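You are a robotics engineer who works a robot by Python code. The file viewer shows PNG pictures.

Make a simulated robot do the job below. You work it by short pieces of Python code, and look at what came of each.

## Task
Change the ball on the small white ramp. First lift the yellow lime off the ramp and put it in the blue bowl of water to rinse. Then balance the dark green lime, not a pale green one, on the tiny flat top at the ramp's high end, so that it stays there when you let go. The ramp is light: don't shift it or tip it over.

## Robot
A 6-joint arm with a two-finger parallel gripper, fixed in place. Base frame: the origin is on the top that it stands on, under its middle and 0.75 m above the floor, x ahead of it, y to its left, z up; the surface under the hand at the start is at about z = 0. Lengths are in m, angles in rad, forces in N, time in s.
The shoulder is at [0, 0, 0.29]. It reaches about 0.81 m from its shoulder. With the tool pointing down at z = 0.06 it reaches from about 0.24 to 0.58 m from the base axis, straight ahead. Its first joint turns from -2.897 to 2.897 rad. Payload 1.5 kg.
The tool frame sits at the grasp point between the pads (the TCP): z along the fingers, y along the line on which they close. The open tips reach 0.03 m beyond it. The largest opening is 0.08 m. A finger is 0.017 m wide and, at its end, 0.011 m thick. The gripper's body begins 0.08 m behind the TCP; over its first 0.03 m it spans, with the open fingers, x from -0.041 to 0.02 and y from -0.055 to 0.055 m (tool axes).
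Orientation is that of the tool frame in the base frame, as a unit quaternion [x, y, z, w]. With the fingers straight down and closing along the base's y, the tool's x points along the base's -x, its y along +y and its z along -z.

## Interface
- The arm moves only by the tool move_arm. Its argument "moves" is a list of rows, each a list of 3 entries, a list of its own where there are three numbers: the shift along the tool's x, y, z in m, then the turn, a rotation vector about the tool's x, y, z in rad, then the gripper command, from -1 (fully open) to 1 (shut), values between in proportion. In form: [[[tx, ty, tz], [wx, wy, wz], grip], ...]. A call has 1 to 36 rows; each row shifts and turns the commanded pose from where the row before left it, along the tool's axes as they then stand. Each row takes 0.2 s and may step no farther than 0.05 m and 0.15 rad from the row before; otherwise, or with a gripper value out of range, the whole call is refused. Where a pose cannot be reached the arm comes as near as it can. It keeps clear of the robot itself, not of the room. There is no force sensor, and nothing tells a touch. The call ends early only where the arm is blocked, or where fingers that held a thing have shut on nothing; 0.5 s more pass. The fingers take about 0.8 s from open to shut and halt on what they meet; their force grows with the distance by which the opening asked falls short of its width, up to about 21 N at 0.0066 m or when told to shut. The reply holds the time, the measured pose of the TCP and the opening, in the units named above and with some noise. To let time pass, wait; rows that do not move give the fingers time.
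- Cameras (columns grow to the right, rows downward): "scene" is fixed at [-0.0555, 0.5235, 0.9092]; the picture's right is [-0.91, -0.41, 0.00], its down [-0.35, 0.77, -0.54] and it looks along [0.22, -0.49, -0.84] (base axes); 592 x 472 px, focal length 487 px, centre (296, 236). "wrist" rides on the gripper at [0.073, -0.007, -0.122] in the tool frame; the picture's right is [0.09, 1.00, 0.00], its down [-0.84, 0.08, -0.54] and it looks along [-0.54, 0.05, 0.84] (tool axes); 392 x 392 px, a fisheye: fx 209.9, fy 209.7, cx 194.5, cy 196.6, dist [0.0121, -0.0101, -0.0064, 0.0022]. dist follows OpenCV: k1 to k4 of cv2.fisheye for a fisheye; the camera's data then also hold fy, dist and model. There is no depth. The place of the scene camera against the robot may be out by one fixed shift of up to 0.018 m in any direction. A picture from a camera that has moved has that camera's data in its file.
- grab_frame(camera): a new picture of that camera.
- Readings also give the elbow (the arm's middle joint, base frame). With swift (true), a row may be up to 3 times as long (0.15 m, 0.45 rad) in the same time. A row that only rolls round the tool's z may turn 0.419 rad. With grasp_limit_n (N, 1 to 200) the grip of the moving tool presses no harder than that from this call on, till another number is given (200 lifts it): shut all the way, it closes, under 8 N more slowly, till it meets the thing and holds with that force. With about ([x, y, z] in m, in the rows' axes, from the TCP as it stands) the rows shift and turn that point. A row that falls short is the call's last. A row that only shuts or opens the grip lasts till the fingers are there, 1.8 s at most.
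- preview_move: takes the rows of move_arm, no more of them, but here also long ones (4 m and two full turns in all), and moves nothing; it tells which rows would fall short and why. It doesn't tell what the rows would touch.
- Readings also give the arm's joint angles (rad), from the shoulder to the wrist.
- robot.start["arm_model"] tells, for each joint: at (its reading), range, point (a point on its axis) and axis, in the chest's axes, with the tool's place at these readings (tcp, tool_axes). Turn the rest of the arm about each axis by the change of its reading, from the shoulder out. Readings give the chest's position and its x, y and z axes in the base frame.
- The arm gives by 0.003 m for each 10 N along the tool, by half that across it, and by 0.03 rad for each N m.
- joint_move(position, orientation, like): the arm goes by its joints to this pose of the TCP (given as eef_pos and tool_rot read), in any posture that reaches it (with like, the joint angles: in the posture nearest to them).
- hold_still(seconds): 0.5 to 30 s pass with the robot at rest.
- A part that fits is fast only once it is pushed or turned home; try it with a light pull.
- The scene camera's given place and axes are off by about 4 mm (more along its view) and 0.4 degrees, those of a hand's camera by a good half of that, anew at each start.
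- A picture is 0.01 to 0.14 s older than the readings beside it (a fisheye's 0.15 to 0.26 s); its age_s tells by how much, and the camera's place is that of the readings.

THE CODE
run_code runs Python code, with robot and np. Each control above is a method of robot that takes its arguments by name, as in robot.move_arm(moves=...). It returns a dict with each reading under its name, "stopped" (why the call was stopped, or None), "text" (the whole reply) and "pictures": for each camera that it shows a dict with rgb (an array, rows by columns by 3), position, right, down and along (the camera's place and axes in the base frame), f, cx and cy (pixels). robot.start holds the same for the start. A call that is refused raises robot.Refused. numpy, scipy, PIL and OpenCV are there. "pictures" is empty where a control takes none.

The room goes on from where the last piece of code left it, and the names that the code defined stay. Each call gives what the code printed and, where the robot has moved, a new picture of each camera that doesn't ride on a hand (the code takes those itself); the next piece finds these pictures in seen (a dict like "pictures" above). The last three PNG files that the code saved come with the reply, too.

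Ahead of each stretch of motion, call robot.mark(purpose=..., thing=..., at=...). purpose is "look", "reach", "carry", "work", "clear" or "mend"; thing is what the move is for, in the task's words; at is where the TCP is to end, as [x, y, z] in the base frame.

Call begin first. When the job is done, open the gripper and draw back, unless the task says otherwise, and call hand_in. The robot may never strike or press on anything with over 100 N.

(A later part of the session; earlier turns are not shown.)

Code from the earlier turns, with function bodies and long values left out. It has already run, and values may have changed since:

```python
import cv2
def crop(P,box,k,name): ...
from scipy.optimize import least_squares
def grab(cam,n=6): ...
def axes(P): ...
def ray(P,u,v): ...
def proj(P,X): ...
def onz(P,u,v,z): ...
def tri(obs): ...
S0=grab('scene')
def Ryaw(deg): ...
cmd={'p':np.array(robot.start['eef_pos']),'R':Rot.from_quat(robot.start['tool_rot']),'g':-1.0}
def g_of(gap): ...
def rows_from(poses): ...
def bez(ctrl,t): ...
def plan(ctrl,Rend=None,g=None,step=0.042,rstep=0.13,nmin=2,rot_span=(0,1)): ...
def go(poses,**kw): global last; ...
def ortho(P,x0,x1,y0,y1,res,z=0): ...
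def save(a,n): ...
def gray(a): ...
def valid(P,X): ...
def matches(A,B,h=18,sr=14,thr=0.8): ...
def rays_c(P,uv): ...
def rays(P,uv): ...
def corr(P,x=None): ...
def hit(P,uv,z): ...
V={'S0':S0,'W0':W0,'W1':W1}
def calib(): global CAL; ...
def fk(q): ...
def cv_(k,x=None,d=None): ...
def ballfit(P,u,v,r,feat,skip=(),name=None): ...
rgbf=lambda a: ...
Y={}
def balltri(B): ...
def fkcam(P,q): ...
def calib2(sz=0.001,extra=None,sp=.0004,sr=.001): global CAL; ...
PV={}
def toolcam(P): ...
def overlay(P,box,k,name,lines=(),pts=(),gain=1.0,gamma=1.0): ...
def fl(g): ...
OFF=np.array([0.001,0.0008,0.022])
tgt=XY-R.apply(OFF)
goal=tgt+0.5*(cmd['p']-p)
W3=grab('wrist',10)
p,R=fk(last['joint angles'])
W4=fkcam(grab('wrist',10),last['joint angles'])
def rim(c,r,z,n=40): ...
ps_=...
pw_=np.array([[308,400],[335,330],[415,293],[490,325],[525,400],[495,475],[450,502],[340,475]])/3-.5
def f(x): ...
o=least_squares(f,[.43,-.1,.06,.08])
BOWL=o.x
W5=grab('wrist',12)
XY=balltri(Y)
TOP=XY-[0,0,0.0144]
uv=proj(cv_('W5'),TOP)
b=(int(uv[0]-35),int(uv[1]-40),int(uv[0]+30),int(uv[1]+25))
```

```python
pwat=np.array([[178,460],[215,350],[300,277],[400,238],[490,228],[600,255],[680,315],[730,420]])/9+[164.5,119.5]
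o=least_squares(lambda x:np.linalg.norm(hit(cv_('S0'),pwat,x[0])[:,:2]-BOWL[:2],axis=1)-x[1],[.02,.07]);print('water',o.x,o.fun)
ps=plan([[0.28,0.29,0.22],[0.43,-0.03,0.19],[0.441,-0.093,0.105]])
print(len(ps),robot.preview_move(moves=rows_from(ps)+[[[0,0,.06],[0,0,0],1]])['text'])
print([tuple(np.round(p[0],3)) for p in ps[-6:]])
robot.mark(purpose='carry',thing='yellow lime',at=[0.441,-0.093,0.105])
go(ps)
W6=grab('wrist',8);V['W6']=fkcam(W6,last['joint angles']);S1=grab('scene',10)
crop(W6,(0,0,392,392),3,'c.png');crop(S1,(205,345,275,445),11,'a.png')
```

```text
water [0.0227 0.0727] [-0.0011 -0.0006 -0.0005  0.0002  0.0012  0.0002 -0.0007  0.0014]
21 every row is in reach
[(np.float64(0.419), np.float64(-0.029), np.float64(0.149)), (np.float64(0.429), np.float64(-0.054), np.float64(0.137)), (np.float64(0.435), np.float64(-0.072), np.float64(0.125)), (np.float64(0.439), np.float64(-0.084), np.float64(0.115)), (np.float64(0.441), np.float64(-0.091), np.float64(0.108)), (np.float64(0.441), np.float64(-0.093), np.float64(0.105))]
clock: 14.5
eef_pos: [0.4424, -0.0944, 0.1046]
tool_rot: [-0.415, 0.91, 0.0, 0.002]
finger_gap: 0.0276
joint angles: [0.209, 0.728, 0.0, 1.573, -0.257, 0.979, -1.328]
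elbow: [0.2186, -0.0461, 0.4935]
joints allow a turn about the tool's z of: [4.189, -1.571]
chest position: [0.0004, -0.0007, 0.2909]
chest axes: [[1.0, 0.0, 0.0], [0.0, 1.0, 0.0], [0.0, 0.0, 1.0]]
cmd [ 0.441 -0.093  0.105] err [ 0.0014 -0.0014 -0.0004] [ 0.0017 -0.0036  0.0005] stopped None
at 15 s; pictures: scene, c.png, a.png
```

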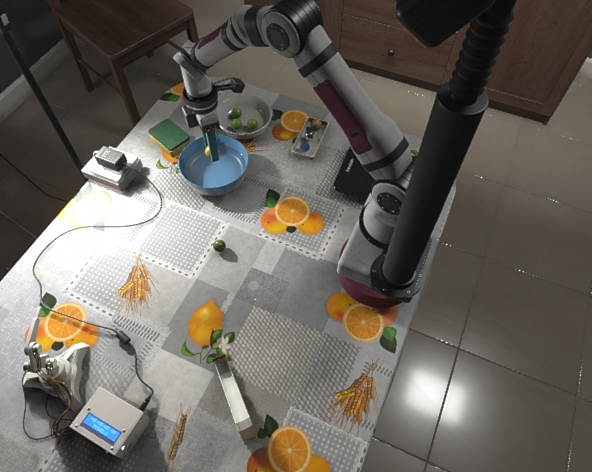

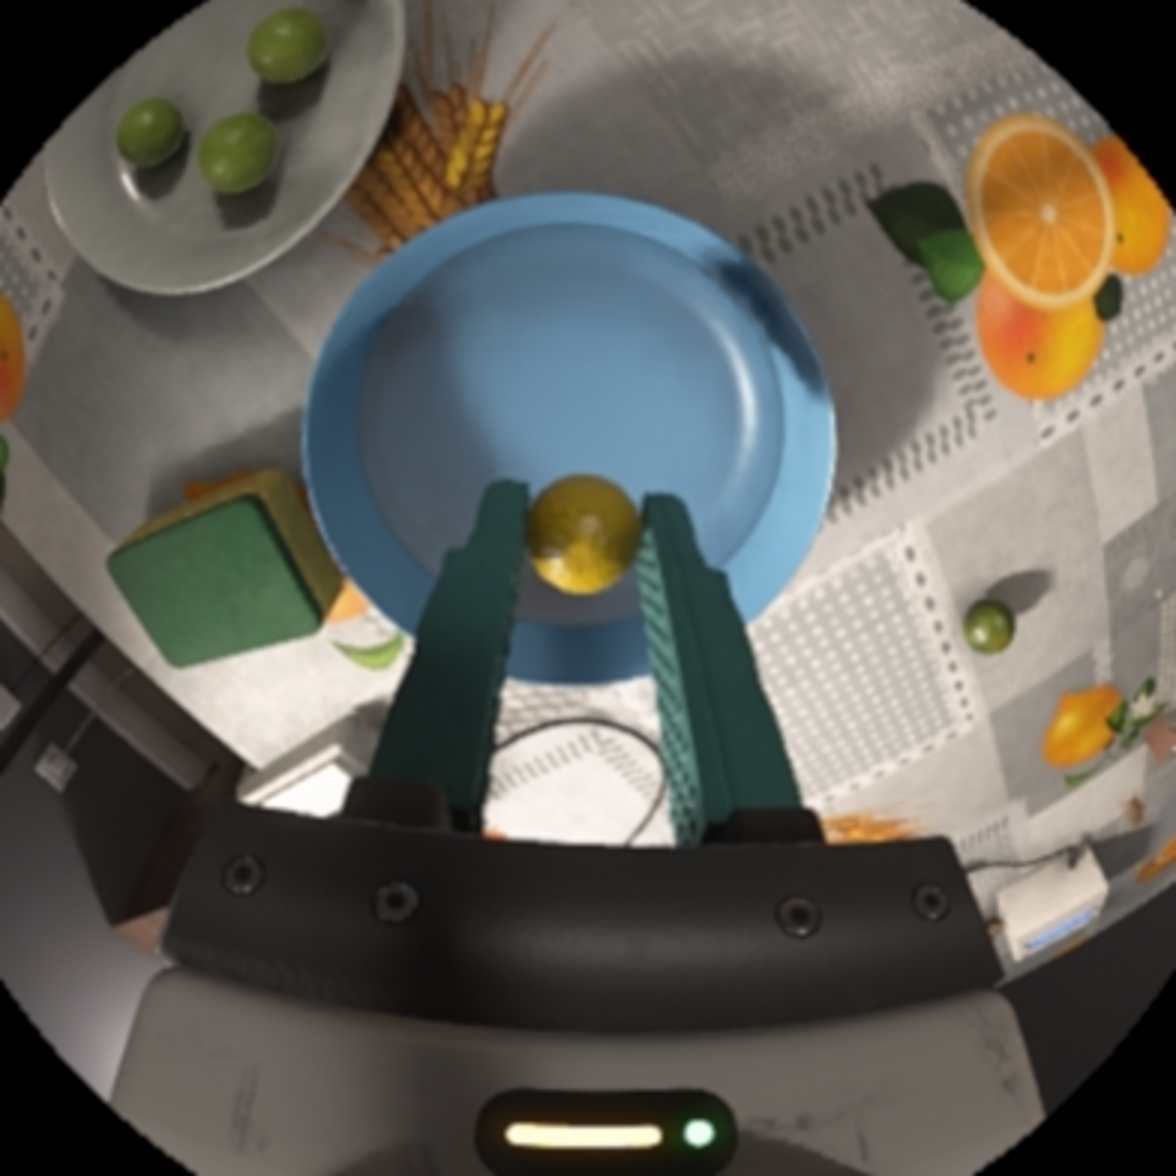

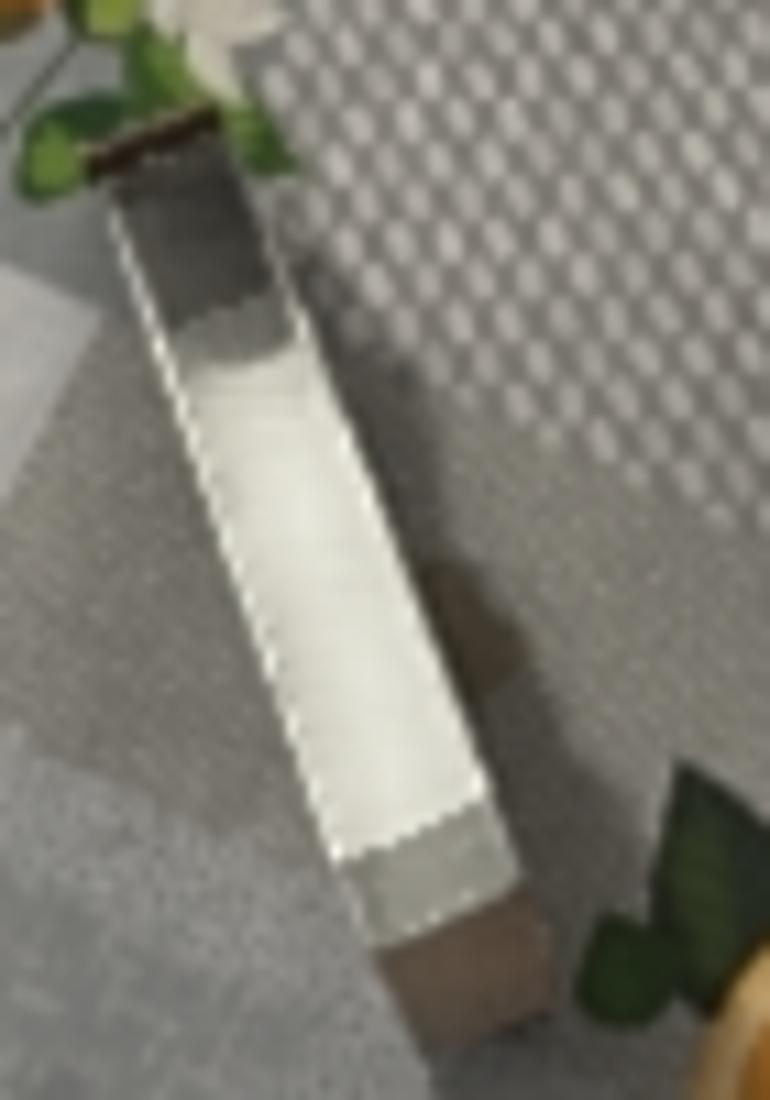

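```python
robot.mark(purpose='carry',thing='yellow lime',at=[0.441,-0.093,0.049])
go(plan([[0.441,-0.093,0.049]],step=0.018))
robot.mark(purpose='clear',thing='yellow lime',at=[0.441,-0.093,0.049])
go([(cmd['p'],cmd['R'],g_of(g)) for g in (0.032,0.045)])
W7=grab('wrist',8);W7=fkcam(W7,last['joint angles'])
crop(W7,(0,0,392,392),3,'c.png')
V['W7']=W7
calib2();XY=balltri(Y)
G={}
XG=np.array([0.3295,0.089,0.014])
for k in ['S0','W0','W1','W6','W7']:
    P=cv_(k);uv=proj(P,XG);r=0.0132/np.linalg.norm(XG-P['position'])*P['f']
    G[k]=ballfit(V[k],uv[0],uv[1],r,rgbf,name='a.png' if k=='W7' else None)
print(G);XG=balltri(G)
for n,(u,v) in {'lone':(219,245),'b1':(237,112),'b2':(236,123),'b3':(252,123)}.items(): print(n,np.median(S0['rgb'][v-3:v+4,u-3:u+4].reshape(-1,3),0))
```

```text
clock: 15.9
eef_pos: [0.4398, -0.0939, 0.0495]
tool_rot: [-0.415, 0.91, 0.0, 0.002]
finger_gap: 0.0276
joint angles: [0.211, 0.845, 0.0, 1.59, -0.211, 0.82, -1.283]
elbow: [0.2393, -0.0545, 0.4666]
joints allow a turn about the tool's z of: [4.189, -1.745]
chest position: [0.0004, -0.0007, 0.2909]
chest axes: [[1.0, 0.0, 0.0], [0.0, 1.0, 0.0], [0.0, 0.0, 1.0]]
cmd [ 0.441 -0.093  0.049] err [-0.0012 -0.0009  0.0005] [ 0.0017 -0.0036  0.0005] stopped None
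clock: 16.9
eef_pos: [0.4391, -0.0935, 0.0494]
tool_rot: [-0.415, 0.91, 0.0, 0.002]
finger_gap: 0.0452
joint angles: [0.211, 0.843, 0.0, 1.59, -0.211, 0.82, -1.283]
elbow: [0.2393, -0.0545, 0.4666]
joints allow a turn about the tool's z of: [4.189, -1.745]
chest position: [0.0004, -0.0007, 0.2909]
chest axes: [[1.0, 0.0, 0.0], [0.0, 1.0, 0.0], [0.0, 0.0, 1.0]]
cmd [ 0.441 -0.093  0.049] err [-0.0019 -0.0005  0.0004] [ 0.0017 -0.0036  0.0005] stopped None
W0 [ 0.0001  0.      0.     -0.0007  0.0002 -0.0002]
W1 [ 0.0001 -0.0001  0.0001 -0.0004 -0.0009  0.0008]
W2 [ 0.0002 -0.0001 -0.0002 -0.0015  0.0002  0.0001]
W3 [ 0.0005 -0.0003  0.0001 -0.0004  0.0002 -0.001 ]
W5 [-0.0009  0.0006 -0.0005  0.0009  0.0006  0.0006]
W6 [-0.0002  0.0002  0.0007  0.0015  0.      0.    ]
W7 [ 0.0002 -0.0002 -0.0002  0.0005  0.0002 -0.0004]
CAL [ 0.0019 -0.0011  0.0054  0.0024 -0.0023  0.0002 -0.0101 -0.0081 -0.0025
 -0.0031  0.0039  0.0034  0.0006] 
sd [0.0006 0.0007 0.0009 0.0005 0.0005 0.0007 0.0008 0.0009 0.0011 0.0005
 0.0005 0.0006 0.0009]
{('S0', 'W0'): (512, 0.14), ('S0', 'W1'): (200, 0.06), ('W0', 'W1'): (113, 0.23), ('S0', 'W2'): (255, 0.08), ('W0', 'W2'): (71, 0.3), ('W1', 'W2'): (280, 0.06), ('S0', 'W3'): (181, 0.07), ('W0', 'W3'): (39, 0.35), ('W1', 'W3'): (238, 0.07), ('W2', 'W3'): (240, 0.04), ('S0', 'W5'): (244, 0.07), ('W0', 'W5'): (63, 0.27), ('W1', 'W5'): (295, 0.05), ('W2', 'W5'): (273, 0.04), ('W3', 'W5'): (247, 0.04), ('S0', 'W6'): (149, 0.17), ('S0', 'W7'): (47, 0.16), ('W0', 'W6'): (106, 0.17), ('W0', 'W7'): (43, 0.26), ('W1', 'W6'): (22, 0.32), ('W1', 'W7'): (3, 0.21), ('W2', 'W6'): (11, 0.48), ('W3', 'W6'): (8, 0.35), ('W5', 'W6'): (16, 0.33), ('W5', 'W7'): (1, 0.2), ('W6', 'W7'): (73, 0.13)}
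[0.1019 0.4027 0.102 ] [array([0.0412, 0.0451]), array([0.0249, 0.0472]), array([ 0.042 , -0.0687]), array([-0.2155,  0.0571])]
radii [np.float64(0.014284369646810076), np.float64(0.014358511844555227), np.float64(0.014447408274730745), np.float64(0.01446660860617369)]
{'S0': (array([218.913 , 245.3579,   6.0027]), np.float64(0.12171561891655218)), 'W0': (array([226.6419,  88.3497,   5.8684]), np.float64(0.06776001130056909)), 'W1': (array([17.7682, 87.6851,  5.9719]), np.float64(0.10961684464546505)), 'W6': (array([329.234 , 208.3315,   8.7483]), np.float64(0.0753335374213382)), 'W7': (array([348.4954, 235.7011,   9.736 ]), np.float64(0.07427836339862762))}
[0.3325 0.0871 0.0147] [array([-0.0057,  0.0269]), array([ 0.1142, -0.0532]), array([-0.1224, -0.0007]), array([-0.031 , -0.0483]), array([-0.0874, -0.0617])]
radii [np.float64(0.013185011519711213), np.float64(0.013160185152854708), np.float64(0.012961422303967709), np.float64(0.013450366328730309), np.float64(0.013457693062753245)]
lone [63.1667 67.6667 40.1667]
b1 [64.1667 74.6667 36.8333]
b2 [83.1667 95.6667 46.8333]
b3 [79.3333 89.5    42.1667]
at 17 s; pictures: scene, c.png, a.png
```

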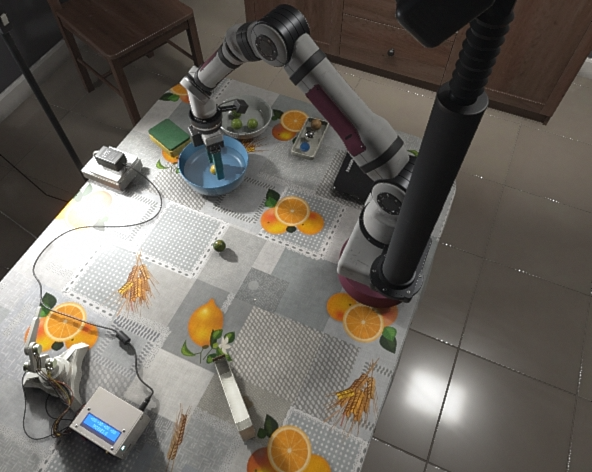

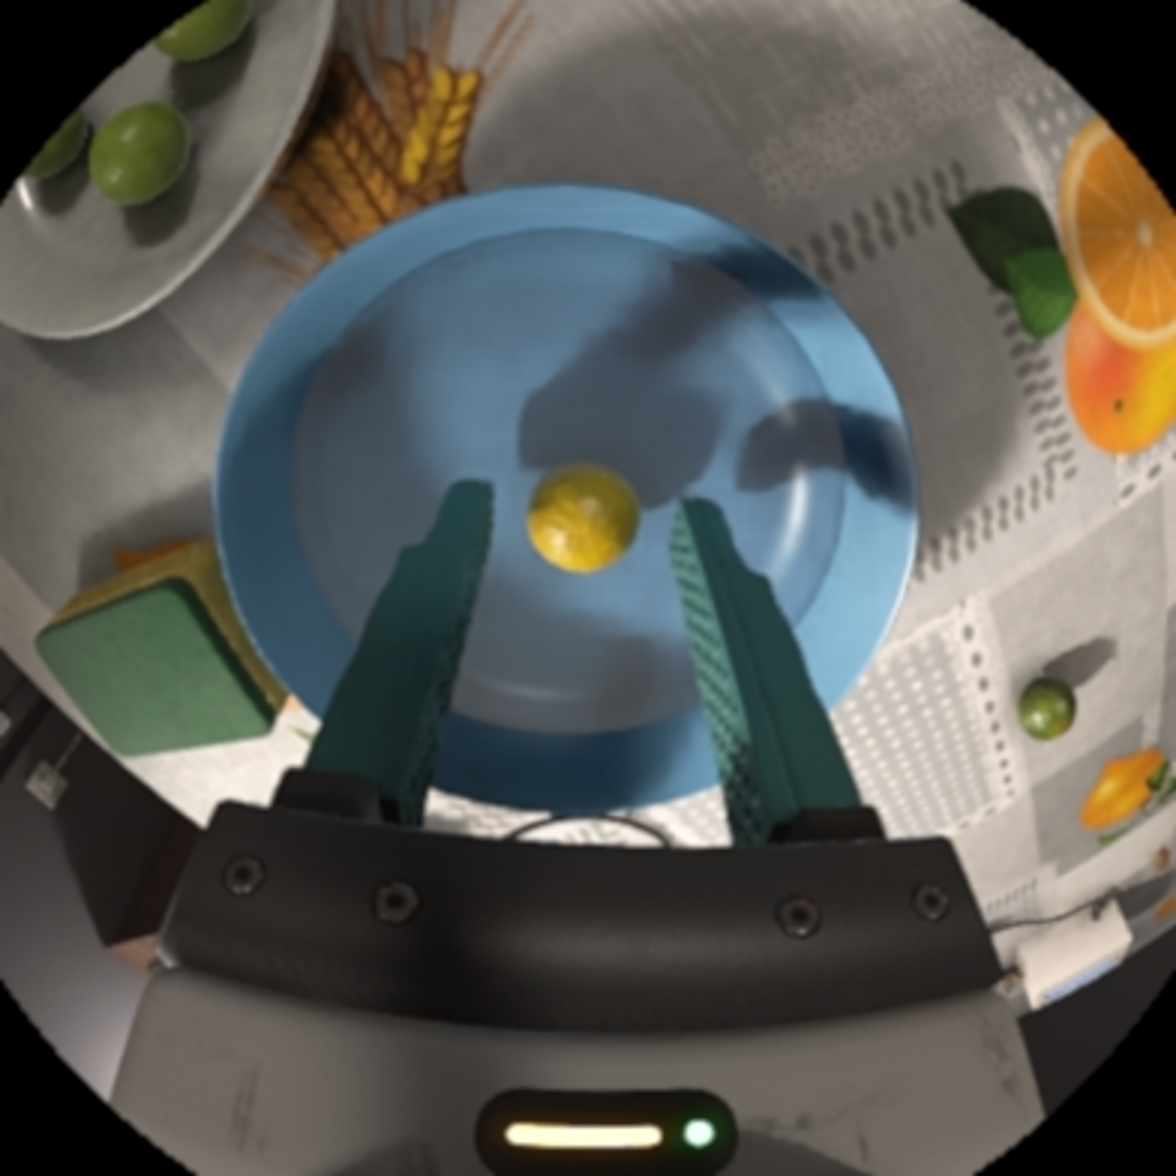

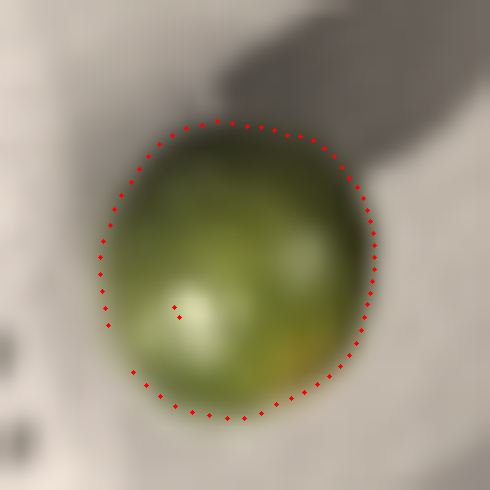

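```python
# where the held yellow lime sat in the tool frame
T=toolcam(W4);d=ray(T,193.94,176.87);hold=T['position']+d*0.01446/np.sin(19.55/209.9);print('held',hold)
OFF=np.array([0.001,hold[1],0.0225])
tg=XG-Ryaw(49).apply(OFF);print(tg)
hov=tg+[0,0,0.04]
ps=plan([cmd['p']+[0,0,0.10],cmd['p']+[-0.01,0.015,0.10],hov+[0,0,0.09],hov],step=0.036)
for p in ps: print(p[0],round(np.linalg.norm(p[0][:2]-BOWL[:2]),3),round(p[0][2]-.03,3))
print(robot.preview_move(moves=rows_from(ps))['text'])
ok=all(p[0][2]-.03>0.08 for p in ps if 0.04<np.linalg.norm(p[0][:2]-BOWL[:2])<0.125)
if ok:
    robot.mark(purpose='reach',thing='dark green lime',at=[float(a) for a in hov])
    go(ps)
    W8=grab('wrist',10);V['W8']=fkcam(W8,last['joint angles']);crop(W8,(0,0,392,392),3,'c.png')
    calib2();XY=balltri(Y)
    P=cv_('W8');uv=proj(P,XG);r=0.0133/np.linalg.norm(XG-P['position'])*P['f']
    G['W8']=ballfit(W8,uv[0],uv[1],r,rgbf,name='a.png');print(uv,r,G['W8']);XG=balltri(G)
    p,R=fk(last['joint angles']);print('fk',p,'ball in tool',R.inv().apply(XG-p))
```

```text
held [0.0001 0.0009 0.0213]
[0.3339 0.0873 0.0372]
[ 0.441  -0.093   0.0533] 0.004 0.023
[ 0.4408 -0.0928  0.0662] 0.004 0.036
[ 0.4398 -0.0911  0.0876] 0.006 0.058
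[ 0.4344 -0.0822  0.1156] 0.016 0.086
[ 0.4207 -0.0594  0.1353] 0.043 0.105
[ 0.404  -0.0314  0.1428] 0.076 0.113
[ 0.3869 -0.0026  0.1434] 0.109 0.113
[0.37   0.0261 0.139 ] 0.142 0.109
[0.3537 0.0536 0.1288] 0.174 0.099
[0.3412 0.0749 0.1121] 0.199 0.082
[0.3353 0.0848 0.0941] 0.211 0.064
[0.334  0.0871 0.0815] 0.213 0.051
[0.3339 0.0873 0.0772] 0.213 0.047
every row is in reach
clock: 19.9
eef_pos: [0.334, 0.087, 0.0766]
tool_rot: [-0.415, 0.91, 0.0, 0.002]
finger_gap: 0.0452
joint angles: [-0.255, 0.545, 0.0, 2.087, -0.15, 0.585, -0.749]
elbow: [0.1728, 0.0472, 0.5312]
joints allow a turn about the tool's z of: [3.665, -2.269]
chest position: [0.0004, -0.0007, 0.2909]
chest axes: [[1.0, 0.0, 0.0], [0.0, 1.0, 0.0], [0.0, 0.0, 1.0]]
cmd [0.3339 0.0873 0.0772] err [ 0.0001 -0.0003 -0.0006] [ 0.0017 -0.0036  0.0005] stopped None
W0 [ 0.0001  0.      0.     -0.0006  0.0001 -0.0002]
W1 [ 0.0001 -0.0002  0.0001 -0.0004 -0.001   0.0009]
W2 [ 0.0002 -0.0001 -0.0001 -0.0015  0.0002  0.0001]
W3 [ 0.0005 -0.0003  0.0002 -0.0004  0.0001 -0.001 ]
W5 [-0.0009  0.0006 -0.0005  0.0009  0.0006  0.0006]
W6 [-0.0002  0.0003  0.0007  0.0014  0.      0.    ]
W7 [ 0.0002 -0.0001 -0.0002  0.0004  0.0002 -0.0004]
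W8 [-0.     -0.0001 -0.0002 -0.0001  0.0003 -0.0002]
CAL [ 0.0018 -0.0011  0.0055  0.0024 -0.0023  0.0003 -0.0099 -0.0083 -0.0025
 -0.0033  0.0037  0.0035  0.0006] 
sd [0.0006 0.0007 0.0009 0.0005 0.0005 0.0007 0.0008 0.0009 0.0011 0.0005
 0.0005 0.0006 0.0009]
{('S0', 'W0'): (512, 0.14), ('S0', 'W1'): (200, 0.06), ('W0', 'W1'): (113, 0.23), ('S0', 'W2'): (255, 0.08), ('W0', 'W2'): (71, 0.31), ('W1', 'W2'): (280, 0.06), ('S0', 'W3'): (181, 0.07), ('W0', 'W3'): (39, 0.34), ('W1', 'W3'): (238, 0.07), ('W2', 'W3'): (240, 0.04), ('S0', 'W5'): (244, 0.07), ('W0', 'W5'): (63, 0.26), ('W1', 'W5'): (295, 0.05), ('W2', 'W5'): (273, 0.04), ('W3', 'W5'): (247, 0.04), ('S0', 'W6'): (149, 0.15), ('S0', 'W7'): (47, 0.15), ('W0', 'W6'): (106, 0.18), ('W0', 'W7'): (43, 0.27), ('W1', 'W6'): (22, 0.34), ('W1', 'W7'): (3, 0.22), ('W2', 'W6'): (11, 0.53), ('W3', 'W6'): (8, 0.41), ('W5', 'W6'): (16, 0.36), ('W5', 'W7'): (1, 0.21), ('W6', 'W7'): (73, 0.13), ('S0', 'W8'): (153, 0.1), ('W0', 'W8'): (75, 0.18), ('W1', 'W8'): (62, 0.1), ('W2', 'W8'): (51, 0.11), ('W3', 'W8'): (45, 0.14), ('W5', 'W8'): (58, 0.11), ('W6', 'W8'): (47, 0.16), ('W7', 'W8'): (22, 0.08)}
[0.1019 0.4027 0.102 ] [array([0.0392, 0.0454]), array([0.0285, 0.0468]), array([ 0.0399, -0.0717]), array([-0.2169,  0.058 ])]
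radii [np.float64(0.014285169125443102), np.float64(0.014356763910901347), np.float64(0.014445408357353076), np.float64(0.014463876843181612)]
[195.486  155.9209] 14.50862763741957 (array([195.3068, 155.9534,  14.6295]), np.float64(0.10097284176333646))
[0.3326 0.0871 0.0147] [array([-0.0058,  0.0191]), array([ 0.1029, -0.0516]), array([-0.1267, -0.0002]), array([-0.0412, -0.0484]), array([-0.1011, -0.0591]), array([0.071, 0.01 ])]
radii [np.float64(0.013185998415944457), np.float64(0.013159763810542971), np.float64(0.01296285920660994), np.float64(0.01344700823760744), np.float64(0.01345448929979445), np.float64(0.01340103031058954)]
fk [0.3343 0.0863 0.077 ] ball in tool [0.0007 0.002  0.0623]
at 20 s; pictures: scene, c.png, a.png
```

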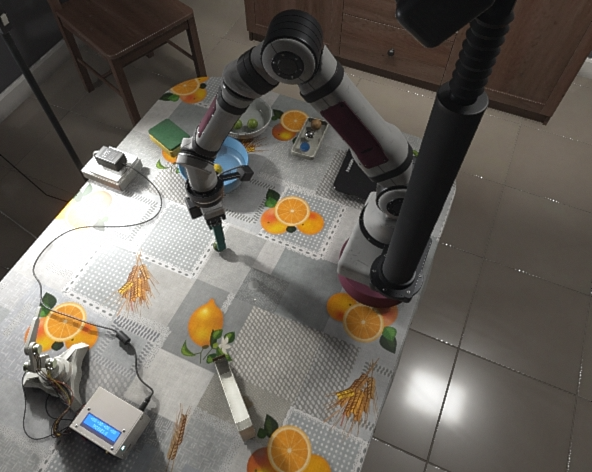

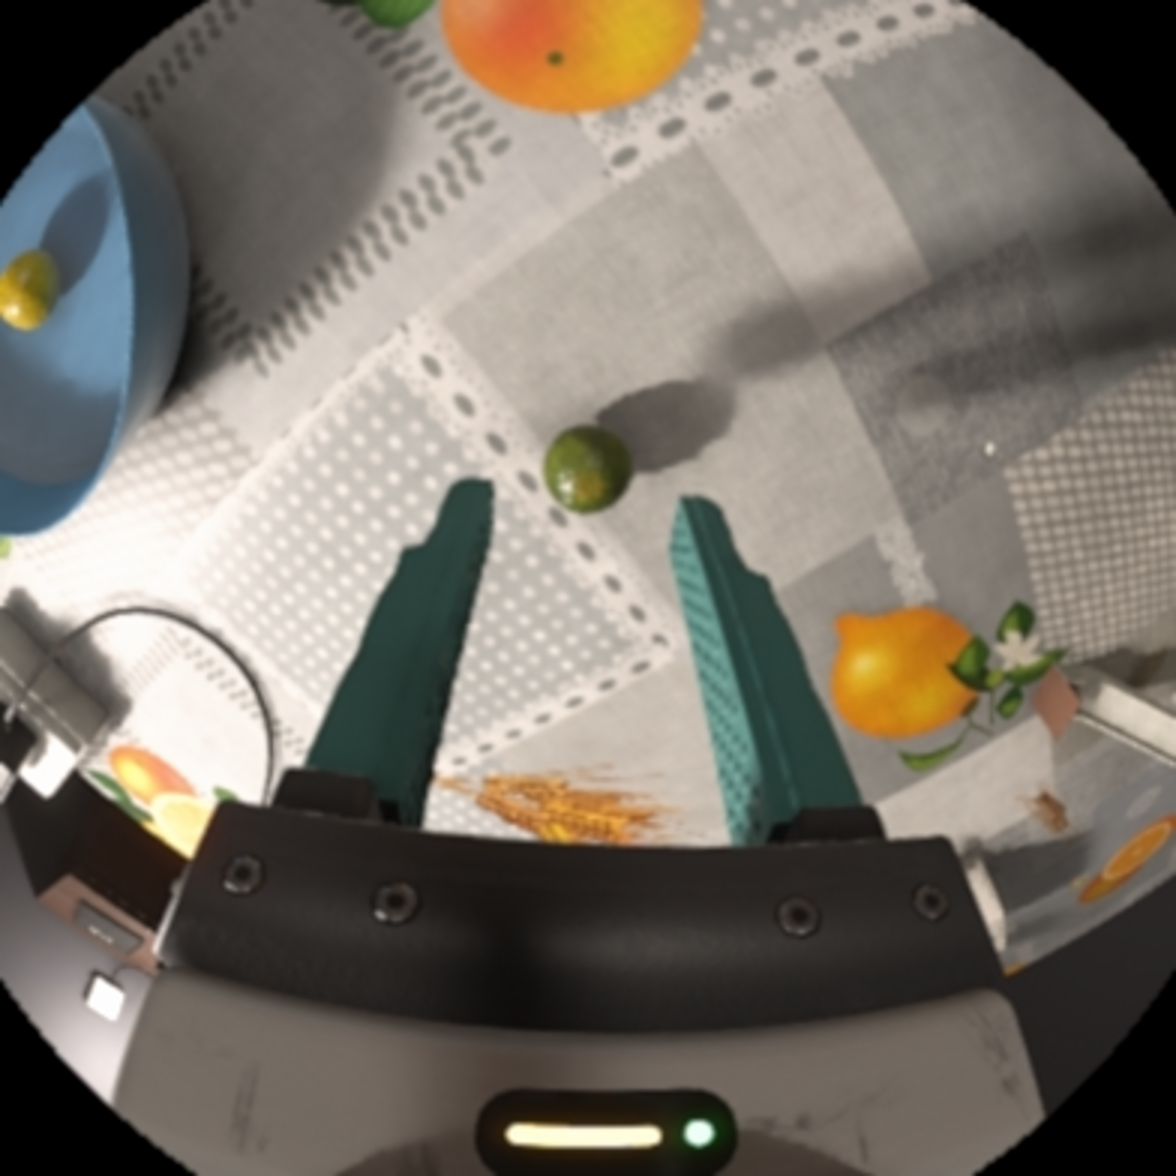

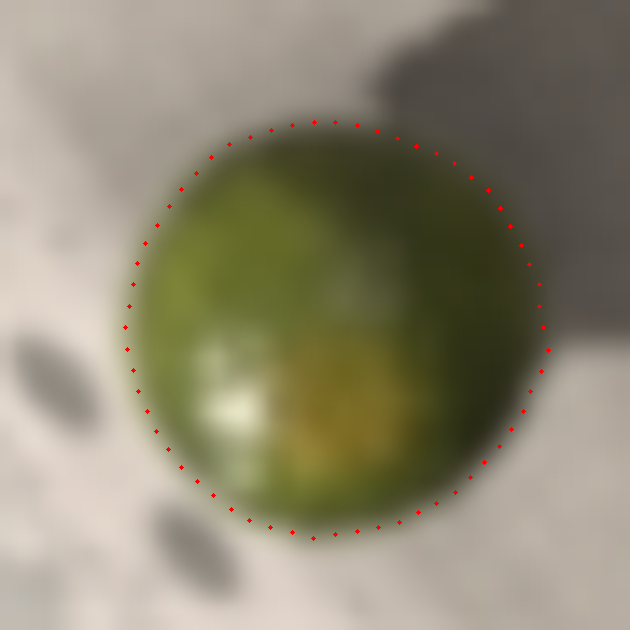

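```python
import io,contextlib
def quiet(f,*a,**k):
    with contextlib.redirect_stdout(io.StringIO()): return f(*a,**k)
p,R=fk(last['joint angles'])
tgt=XG-R.apply(OFF);goal=tgt+0.5*(cmd['p']-p);print(tgt,goal)
robot.mark(purpose='reach',thing='dark green lime',at=[float(a) for a in goal])
go(plan([goal],step=0.014))
W9=grab('wrist',10);V['W9']=fkcam(W9,last['joint angles'])
quiet(calib2)
P=cv_('W9');uv=proj(P,XG);r=0.0135/np.linalg.norm(XG-P['position'])*P['f']
G['W9']=ballfit(W9,uv[0],uv[1],r,rgbf,name='a.png');print(uv,r,G['W9'],PV['W9']);XG=balltri(G)
p,R=fk(last['joint angles']);bt=R.inv().apply(XG-p);print('fk',p,'ball in tool',bt)
if np.abs(bt-OFF).max()<0.0025:
    go([(cmd['p'],cmd['R'],1.0)],grasp_limit_n=6)
    W10=grab('wrist',10);V['W10']=fkcam(W10,last['joint angles'])
    G10=ballfit(W10,*G['W9'][0],rgbf,name='b.png');print(G10,fk(last['joint angles'])[0])
    overlay(toolcam(W10),(110,110,280,260),6,'c.png',gamma=.7)
```

```text
[0.3339 0.0872 0.0372] [0.3337 0.0878 0.0373]
clock: 21.4
eef_pos: [0.3348, 0.0871, 0.0355]
tool_rot: [-0.415, 0.91, 0.0, 0.002]
finger_gap: 0.0452
joint angles: [-0.257, 0.668, 0.0, 2.075, -0.115, 0.457, -0.714]
elbow: [0.2014, 0.0543, 0.5078]
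joints allow a turn about the tool's z of: [3.665, -2.269]
chest position: [0.0004, -0.0007, 0.2909]
chest axes: [[1.0, 0.0, 0.0], [0.0, 1.0, 0.0], [0.0, 0.0, 1.0]]
cmd [0.3337 0.0878 0.0373] err [ 0.0011 -0.0007 -0.0018] [ 0.0017 -0.0036  0.0005] stopped None
[196.1429 174.7142] 18.287776204037463 (array([196.3704, 175.0396,  18.1059]), np.float64(0.21008948836545055)) [ 0.0001 -0.0005 -0.0001  0.0004  0.0006 -0.0001]
[0.3325 0.0872 0.0147] [array([-0.0196,  0.028 ]), array([ 0.1257, -0.0441]), array([-0.1386,  0.02  ]), array([-0.03  , -0.0107]), array([-0.0947, -0.0291]), array([0.0968, 0.0466]), array([-0.0578, -0.3108])]
radii [np.float64(0.013184321952931722), np.float64(0.0131580402789954), np.float64(0.012959625883601122), np.float64(0.013445970796306475), np.float64(0.013455255249124573), np.float64(0.013399418491359491), np.float64(0.013346700608708942)]
fk [0.3355 0.0874 0.0364] ball in tool [0.0022 0.0021 0.0216]
clock: 23.1
eef_pos: [0.3348, 0.087, 0.0354]
tool_rot: [-0.415, 0.91, 0.0, 0.002]
finger_gap: 0.0261
joint angles: [-0.257, 0.668, 0.0, 2.075, -0.115, 0.456, -0.714]
elbow: [0.2039, 0.0503, 0.5069]
joints allow a turn about the tool's z of: [3.665, -2.269]
chest position: [0.0004, -0.0007, 0.2909]
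chest axes: [[1.0, 0.0, 0.0], [0.0, 1.0, 0.0], [0.0, 0.0, 1.0]]
cmd [0.3337 0.0878 0.0373] err [ 0.0011 -0.0008 -0.0019] [ 0.0017 -0.0036  0.0005] stopped None
(array([193.9273, 175.3248,  17.9559]), np.float64(0.30132767361981605)) [0.3357 0.0875 0.0364]
at 23 s; pictures: scene, a.png, b.png, c.png
```

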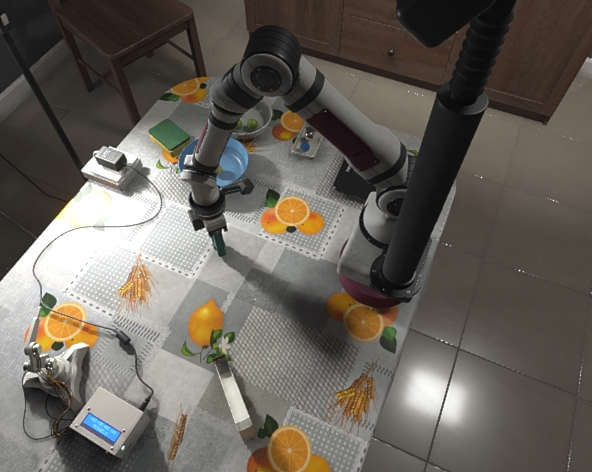

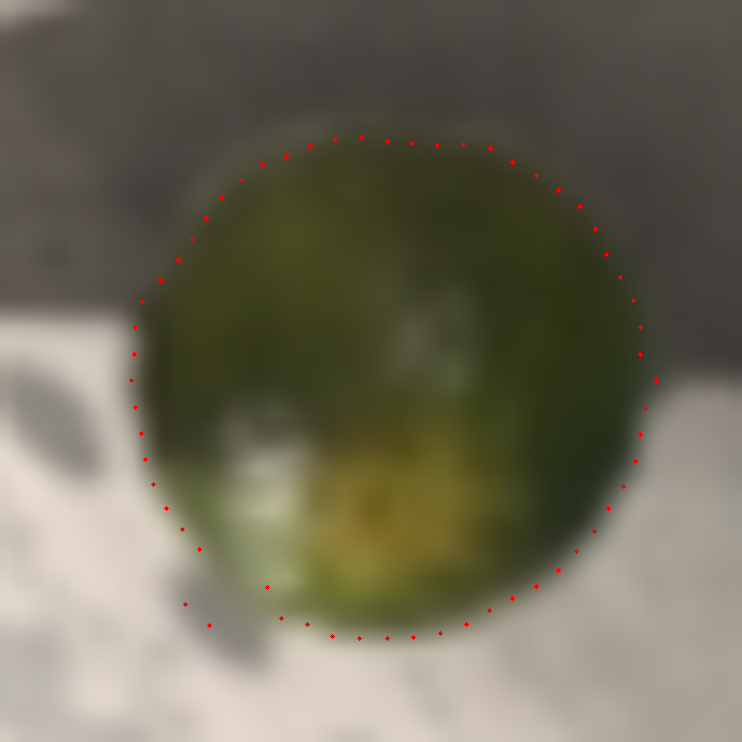

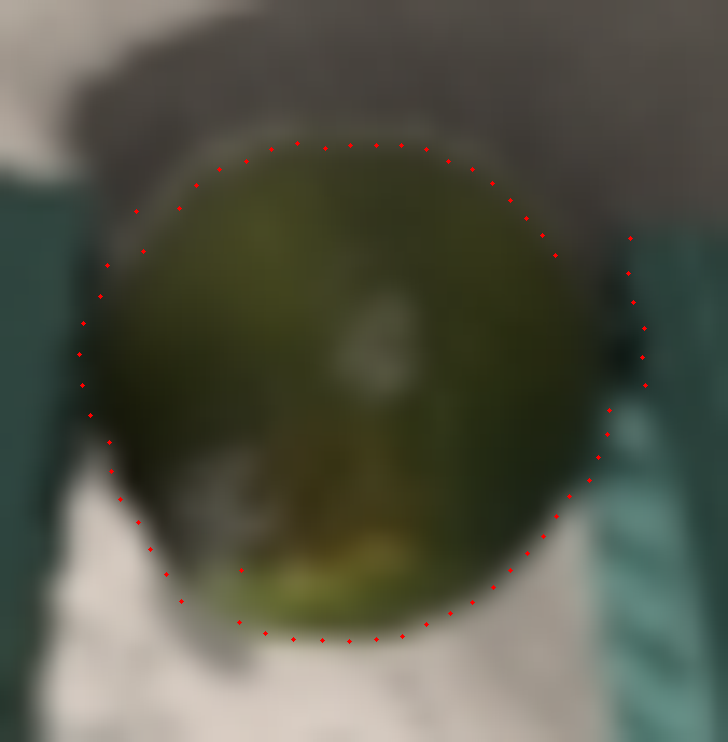

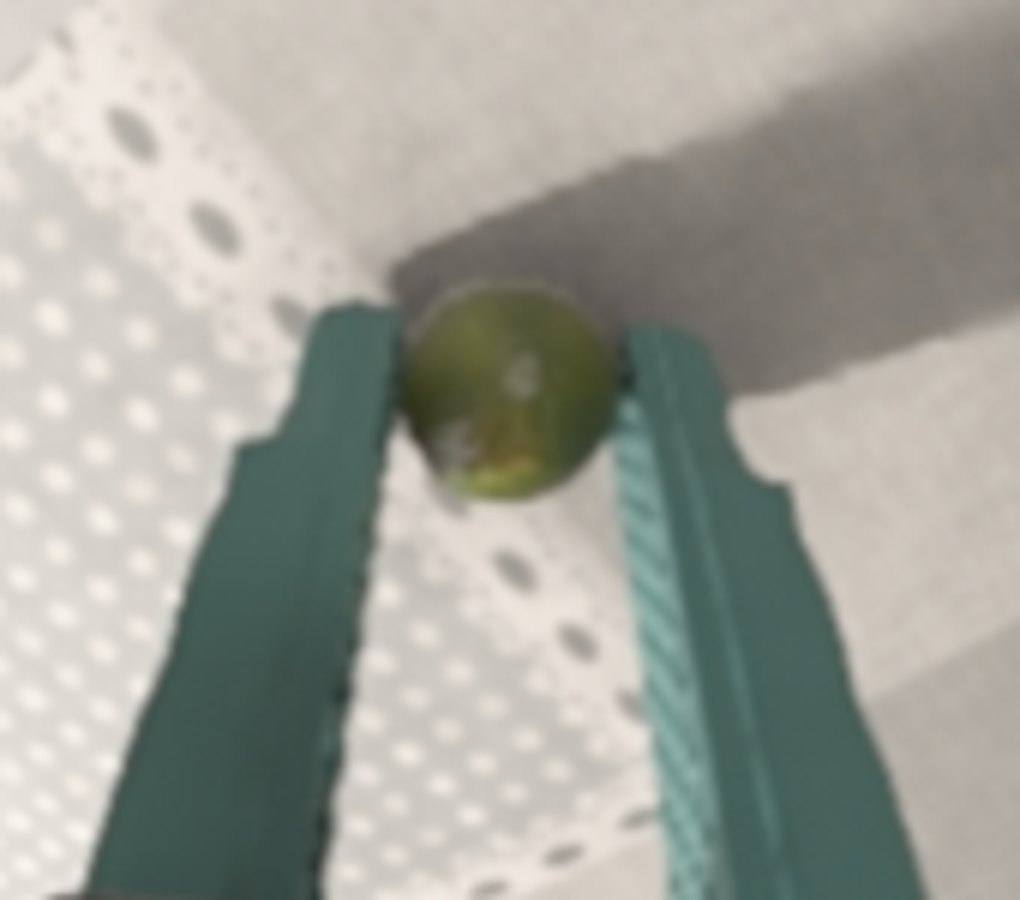

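```python
quiet(calib2);XY=quiet(balltri,Y)
P=cv_('W10');Xh=onz(P,193.93,175.1,XG[2]-0.0002);CG=(Xh-P['position'])@axes(P)
T=toolcam(W10);HG=T['position']+axes(T)@CG;print('held green in tool',HG,np.linalg.norm(CG))
e=np.array([0.122,0.386,0.158])
ps=plan([cmd['p']+[0,0,0.11],[0.25,0.27,0.20],e],step=0.036)
for p in ps: print(p[0])
print(robot.preview_move(moves=rows_from(ps))['text'])
robot.mark(purpose='carry',thing='dark green lime',at=[float(a) for a in e])
go(ps)
W11=grab('wrist',16);V['W11']=fkcam(W11,last['joint angles']);quiet(calib2);XY=balltri(Y);print(PV['W11'],fk(last['joint angles'])[0])
print(ballfit(W11,193.93,175.1,18.2,rgbf,skip=[(0,30),(150,215),(335,360)],name='b.png'))
TOP=XY-[0,0,0.0144]
overlay(cv_('W11'),(160,115,250,205),11,'c.png',pts=[TOP])
ua=np.array([-np.sin(np.radians(49)),np.cos(np.radians(49)),0]);ub=np.array([np.cos(np.radians(49)),np.sin(np.radians(49)),0])
def topview(P,dz=0,h=0.02,res=0.0001):
    s=np.arange(-h,h,res);A,B=np.meshgrid(s,s);X=TOP+[0,0,dz]+A[...,None]*ua+B[...,None]*ub;uv=proj(P,X).astype(np.float32)
    return cv2.remap(np.asarray(P['rgb'],np.float32),uv[...,0],uv[...,1],cv2.INTER_CUBIC)
ims=[topview(P) for P in (corr(S1),cv_('W5'),cv_('W11'))]
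for im in ims: print(im[170:230,100:330:5].mean((0,2)).round().astype(int))
for im in ims: im[198:202,198:202]=[255,0,0]
save(np.hstack(ims),'a.png')
```

```text
held green in tool [0.0017 0.0008 0.0213] 0.15462454426775848
[0.3336 0.0878 0.0404]
[0.3333 0.0886 0.0499]
[0.3317 0.0919 0.0652]
[0.3275 0.1005 0.0851]
[0.3193 0.1167 0.107 ]
[0.3067 0.1402 0.1274]
[0.2919 0.1665 0.1432]
[0.2754 0.1941 0.1549]
[0.2577 0.222  0.1633]
[0.2388 0.2499 0.1688]
[0.2189 0.2775 0.1718]
[0.198  0.3045 0.1723]
[0.1764 0.3302 0.1706]
[0.1574 0.3512 0.1675]
[0.1422 0.3668 0.1639]
[0.131  0.3776 0.1608]
[0.1243 0.3839 0.1587]
[0.122 0.386 0.158]
every row is in reach
clock: 27.1
eef_pos: [0.1233, 0.388, 0.156]
tool_rot: [-0.415, 0.91, 0.0, 0.002]
finger_gap: 0.0261
joint angles: [-1.265, 0.506, 0.0, 1.759, -0.279, 1.023, 0.141]
elbow: [0.0517, 0.1651, 0.5379]
joints allow a turn about the tool's z of: [2.793, -3.142]
chest position: [0.0004, -0.0007, 0.2909]
chest axes: [[1.0, 0.0, 0.0], [0.0, 1.0, 0.0], [0.0, 0.0, 1.0]]
cmd [0.122 0.386 0.158] err [ 0.0013  0.002  -0.002 ] [ 0.0017 -0.0036  0.0005] stopped None
[0.1018 0.4028 0.102 ] [array([0.0411, 0.0444]), array([0.0257, 0.0537]), array([ 0.0376, -0.0702]), array([-0.2099,  0.049 ])]
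radii [np.float64(0.014285646315539184), np.float64(0.014357536761307417), np.float64(0.014446189848820323), np.float64(0.014465751459220109)]
[ 0.0003 -0.0008  0.0004 -0.0005 -0.0005  0.0008] [0.1236 0.3865 0.1576]
(array([193.9582, 174.8623,  18.3051]), np.float64(0.18416742169111838))
[219 218 218 218 219 221 224 225 219 203 182 160 146 141 141 143 144 146
 146 146 145 144 144 143 143 143 142 142 141 142 143 145 149 154 155 148
 132 112  93  80  74  73  74  75  76  76]
[215 215 215 215 213 208 198 181 162 148 141 138 139 139 140 140 141 141
 140 139 137 136 135 134 134 133 132 132 131 133 138 148 159 166 167 161
 149 139 134 132 132 132 132 131 130 129]
[213 213 212 213 212 210 203 189 171 154 143 137 136 136 137 138 138 138
 137 135 133 132 131 131 131 130 130 129 128 129 133 142 153 163 165 157
 145 137 132 131 132 132 132 131 131 130]
at 27 s; pictures: scene, b.png, c.png, a.png
```

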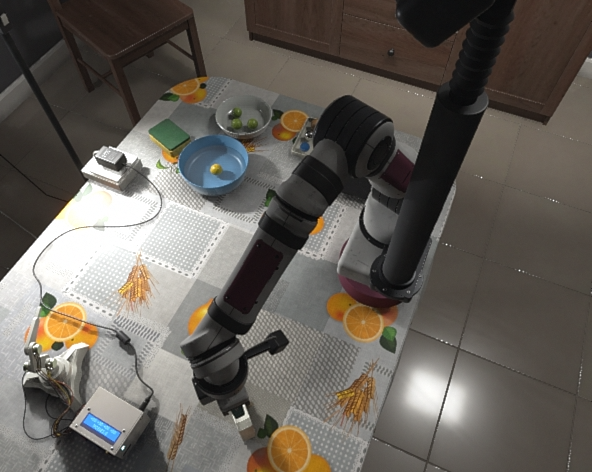

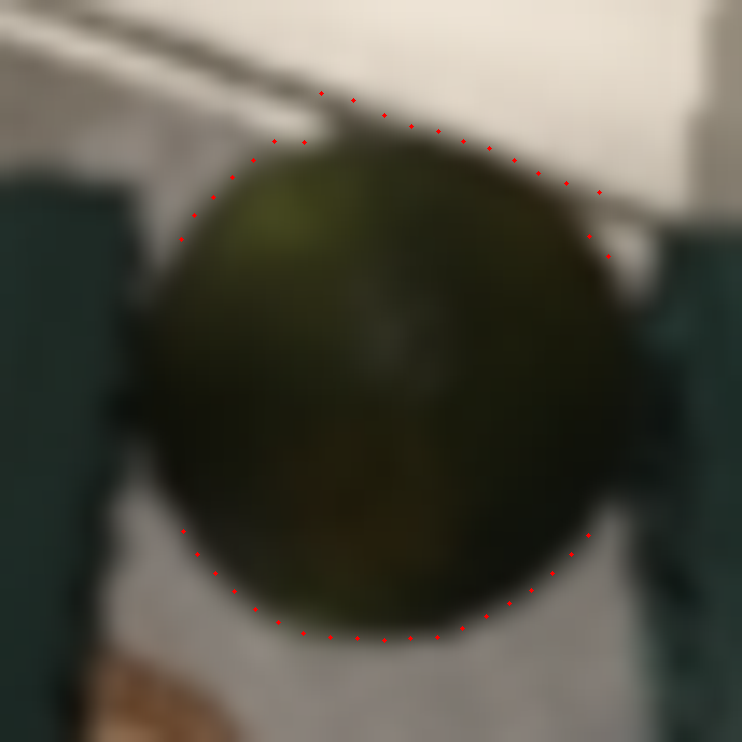

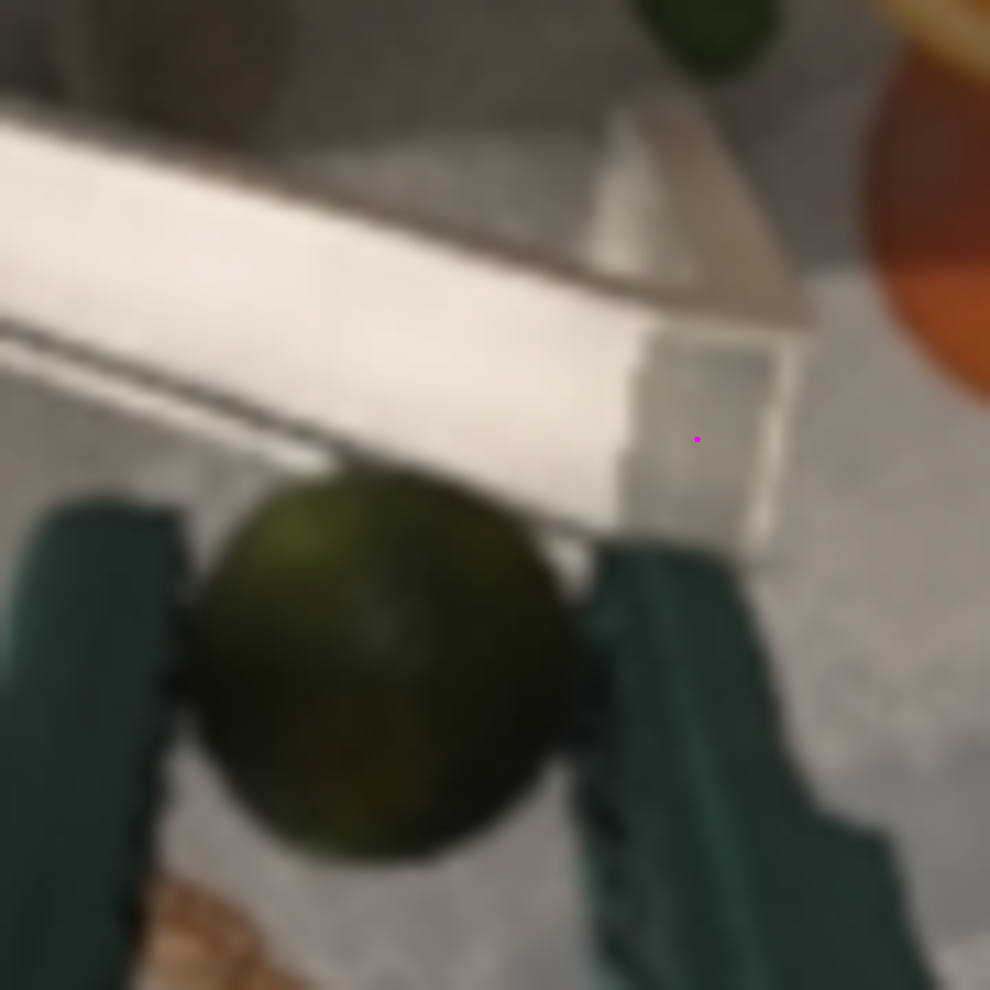

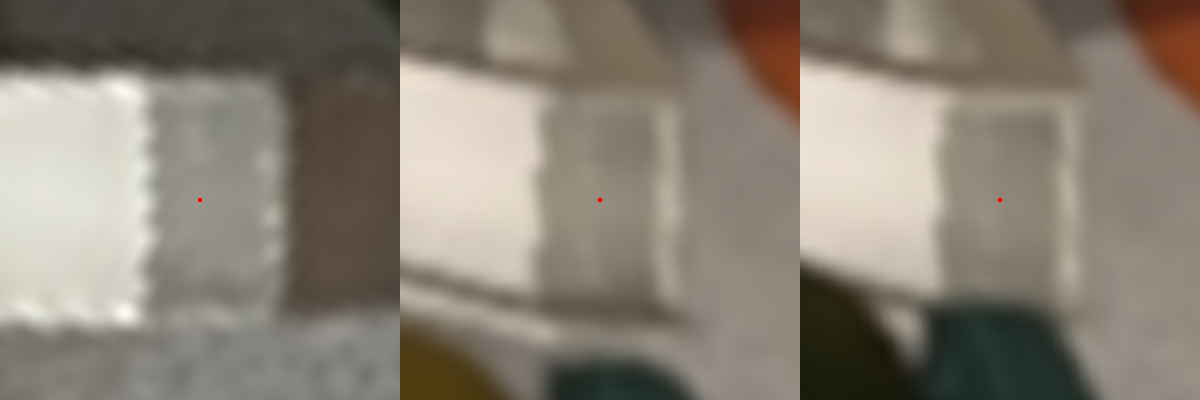

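```python
def ballnow(k):
    P=cv_(k);return P['position']+axes(P)@CG
def target(): return XY+np.array([0,0,-0.0008])-0.0002*ua
def report(k):
    d=ballnow(k)-target();print('ball-target mm: along %.2f across %.2f up %.2f'%(1e3*d@ua,1e3*d@ub,1e3*d[2]));return d
d=report('W11')
p,R=fk(last['joint angles'])
goalA=cmd['p']-d;goalB=target()-R.apply(HG);print(goalA,goalB)
goal=(goalA+goalB)/2+[0,0,0.005]
robot.mark(purpose='carry',thing='dark green lime',at=[float(a) for a in goal])
go(plan([goal+[0.002,-0.002,0.022],goal],step=0.009))
def look(k,n=12):
    global XY
    V[k]=fkcam(grab('wrist',n),last['joint angles']);quiet(calib2,sp=.0007,sr=.0015);XY=quiet(balltri,Y);print('fk',fk(last['joint angles'])[0],PV[k]);return report(k)
d=look('W12')
print(ballfit(V['W12'],193.93,175.1,18.2,rgbf,skip=[(0,30),(150,215),(335,360)]))
overlay(cv_('W12'),(150,115,240,205),11,'c.png',gamma=.8)
overlay(W4,(150,115,240,205),11,'b.png',gamma=.8)
```

```text
ball-target mm: along -27.13 across -0.08 up 35.62
[0.1016 0.4039 0.1224] [0.1036 0.4034 0.1225]
clock: 28.9
eef_pos: [0.1023, 0.4037, 0.1284]
tool_rot: [-0.414, 0.91, 0.0, 0.002]
finger_gap: 0.0261
joint angles: [-1.325, 0.59, 0.0, 1.735, -0.257, 0.949, 0.222]
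elbow: [0.0464, 0.1851, 0.5244]
joints allow a turn about the tool's z of: [2.793, -3.142]
chest position: [0.0004, -0.0007, 0.2909]
chest axes: [[1.0, 0.0, 0.0], [0.0, 1.0, 0.0], [0.0, 0.0, 1.0]]
cmd [0.1026 0.4036 0.1274] err [-0.0003  0.0001  0.001 ] [ 0.0017 -0.0036 -0.0013] stopped None
fk [0.1028 0.4037 0.1286] [ 0.0002 -0.0002  0.0002 -0.0019  0.0013 -0.001 ]
ball-target mm: along 0.38 across -0.60 up 6.13
(array([193.8541, 174.8807,  18.36  ]), np.float64(0.14604160207616834))
at 29 s; pictures: scene, c.png, b.png
```

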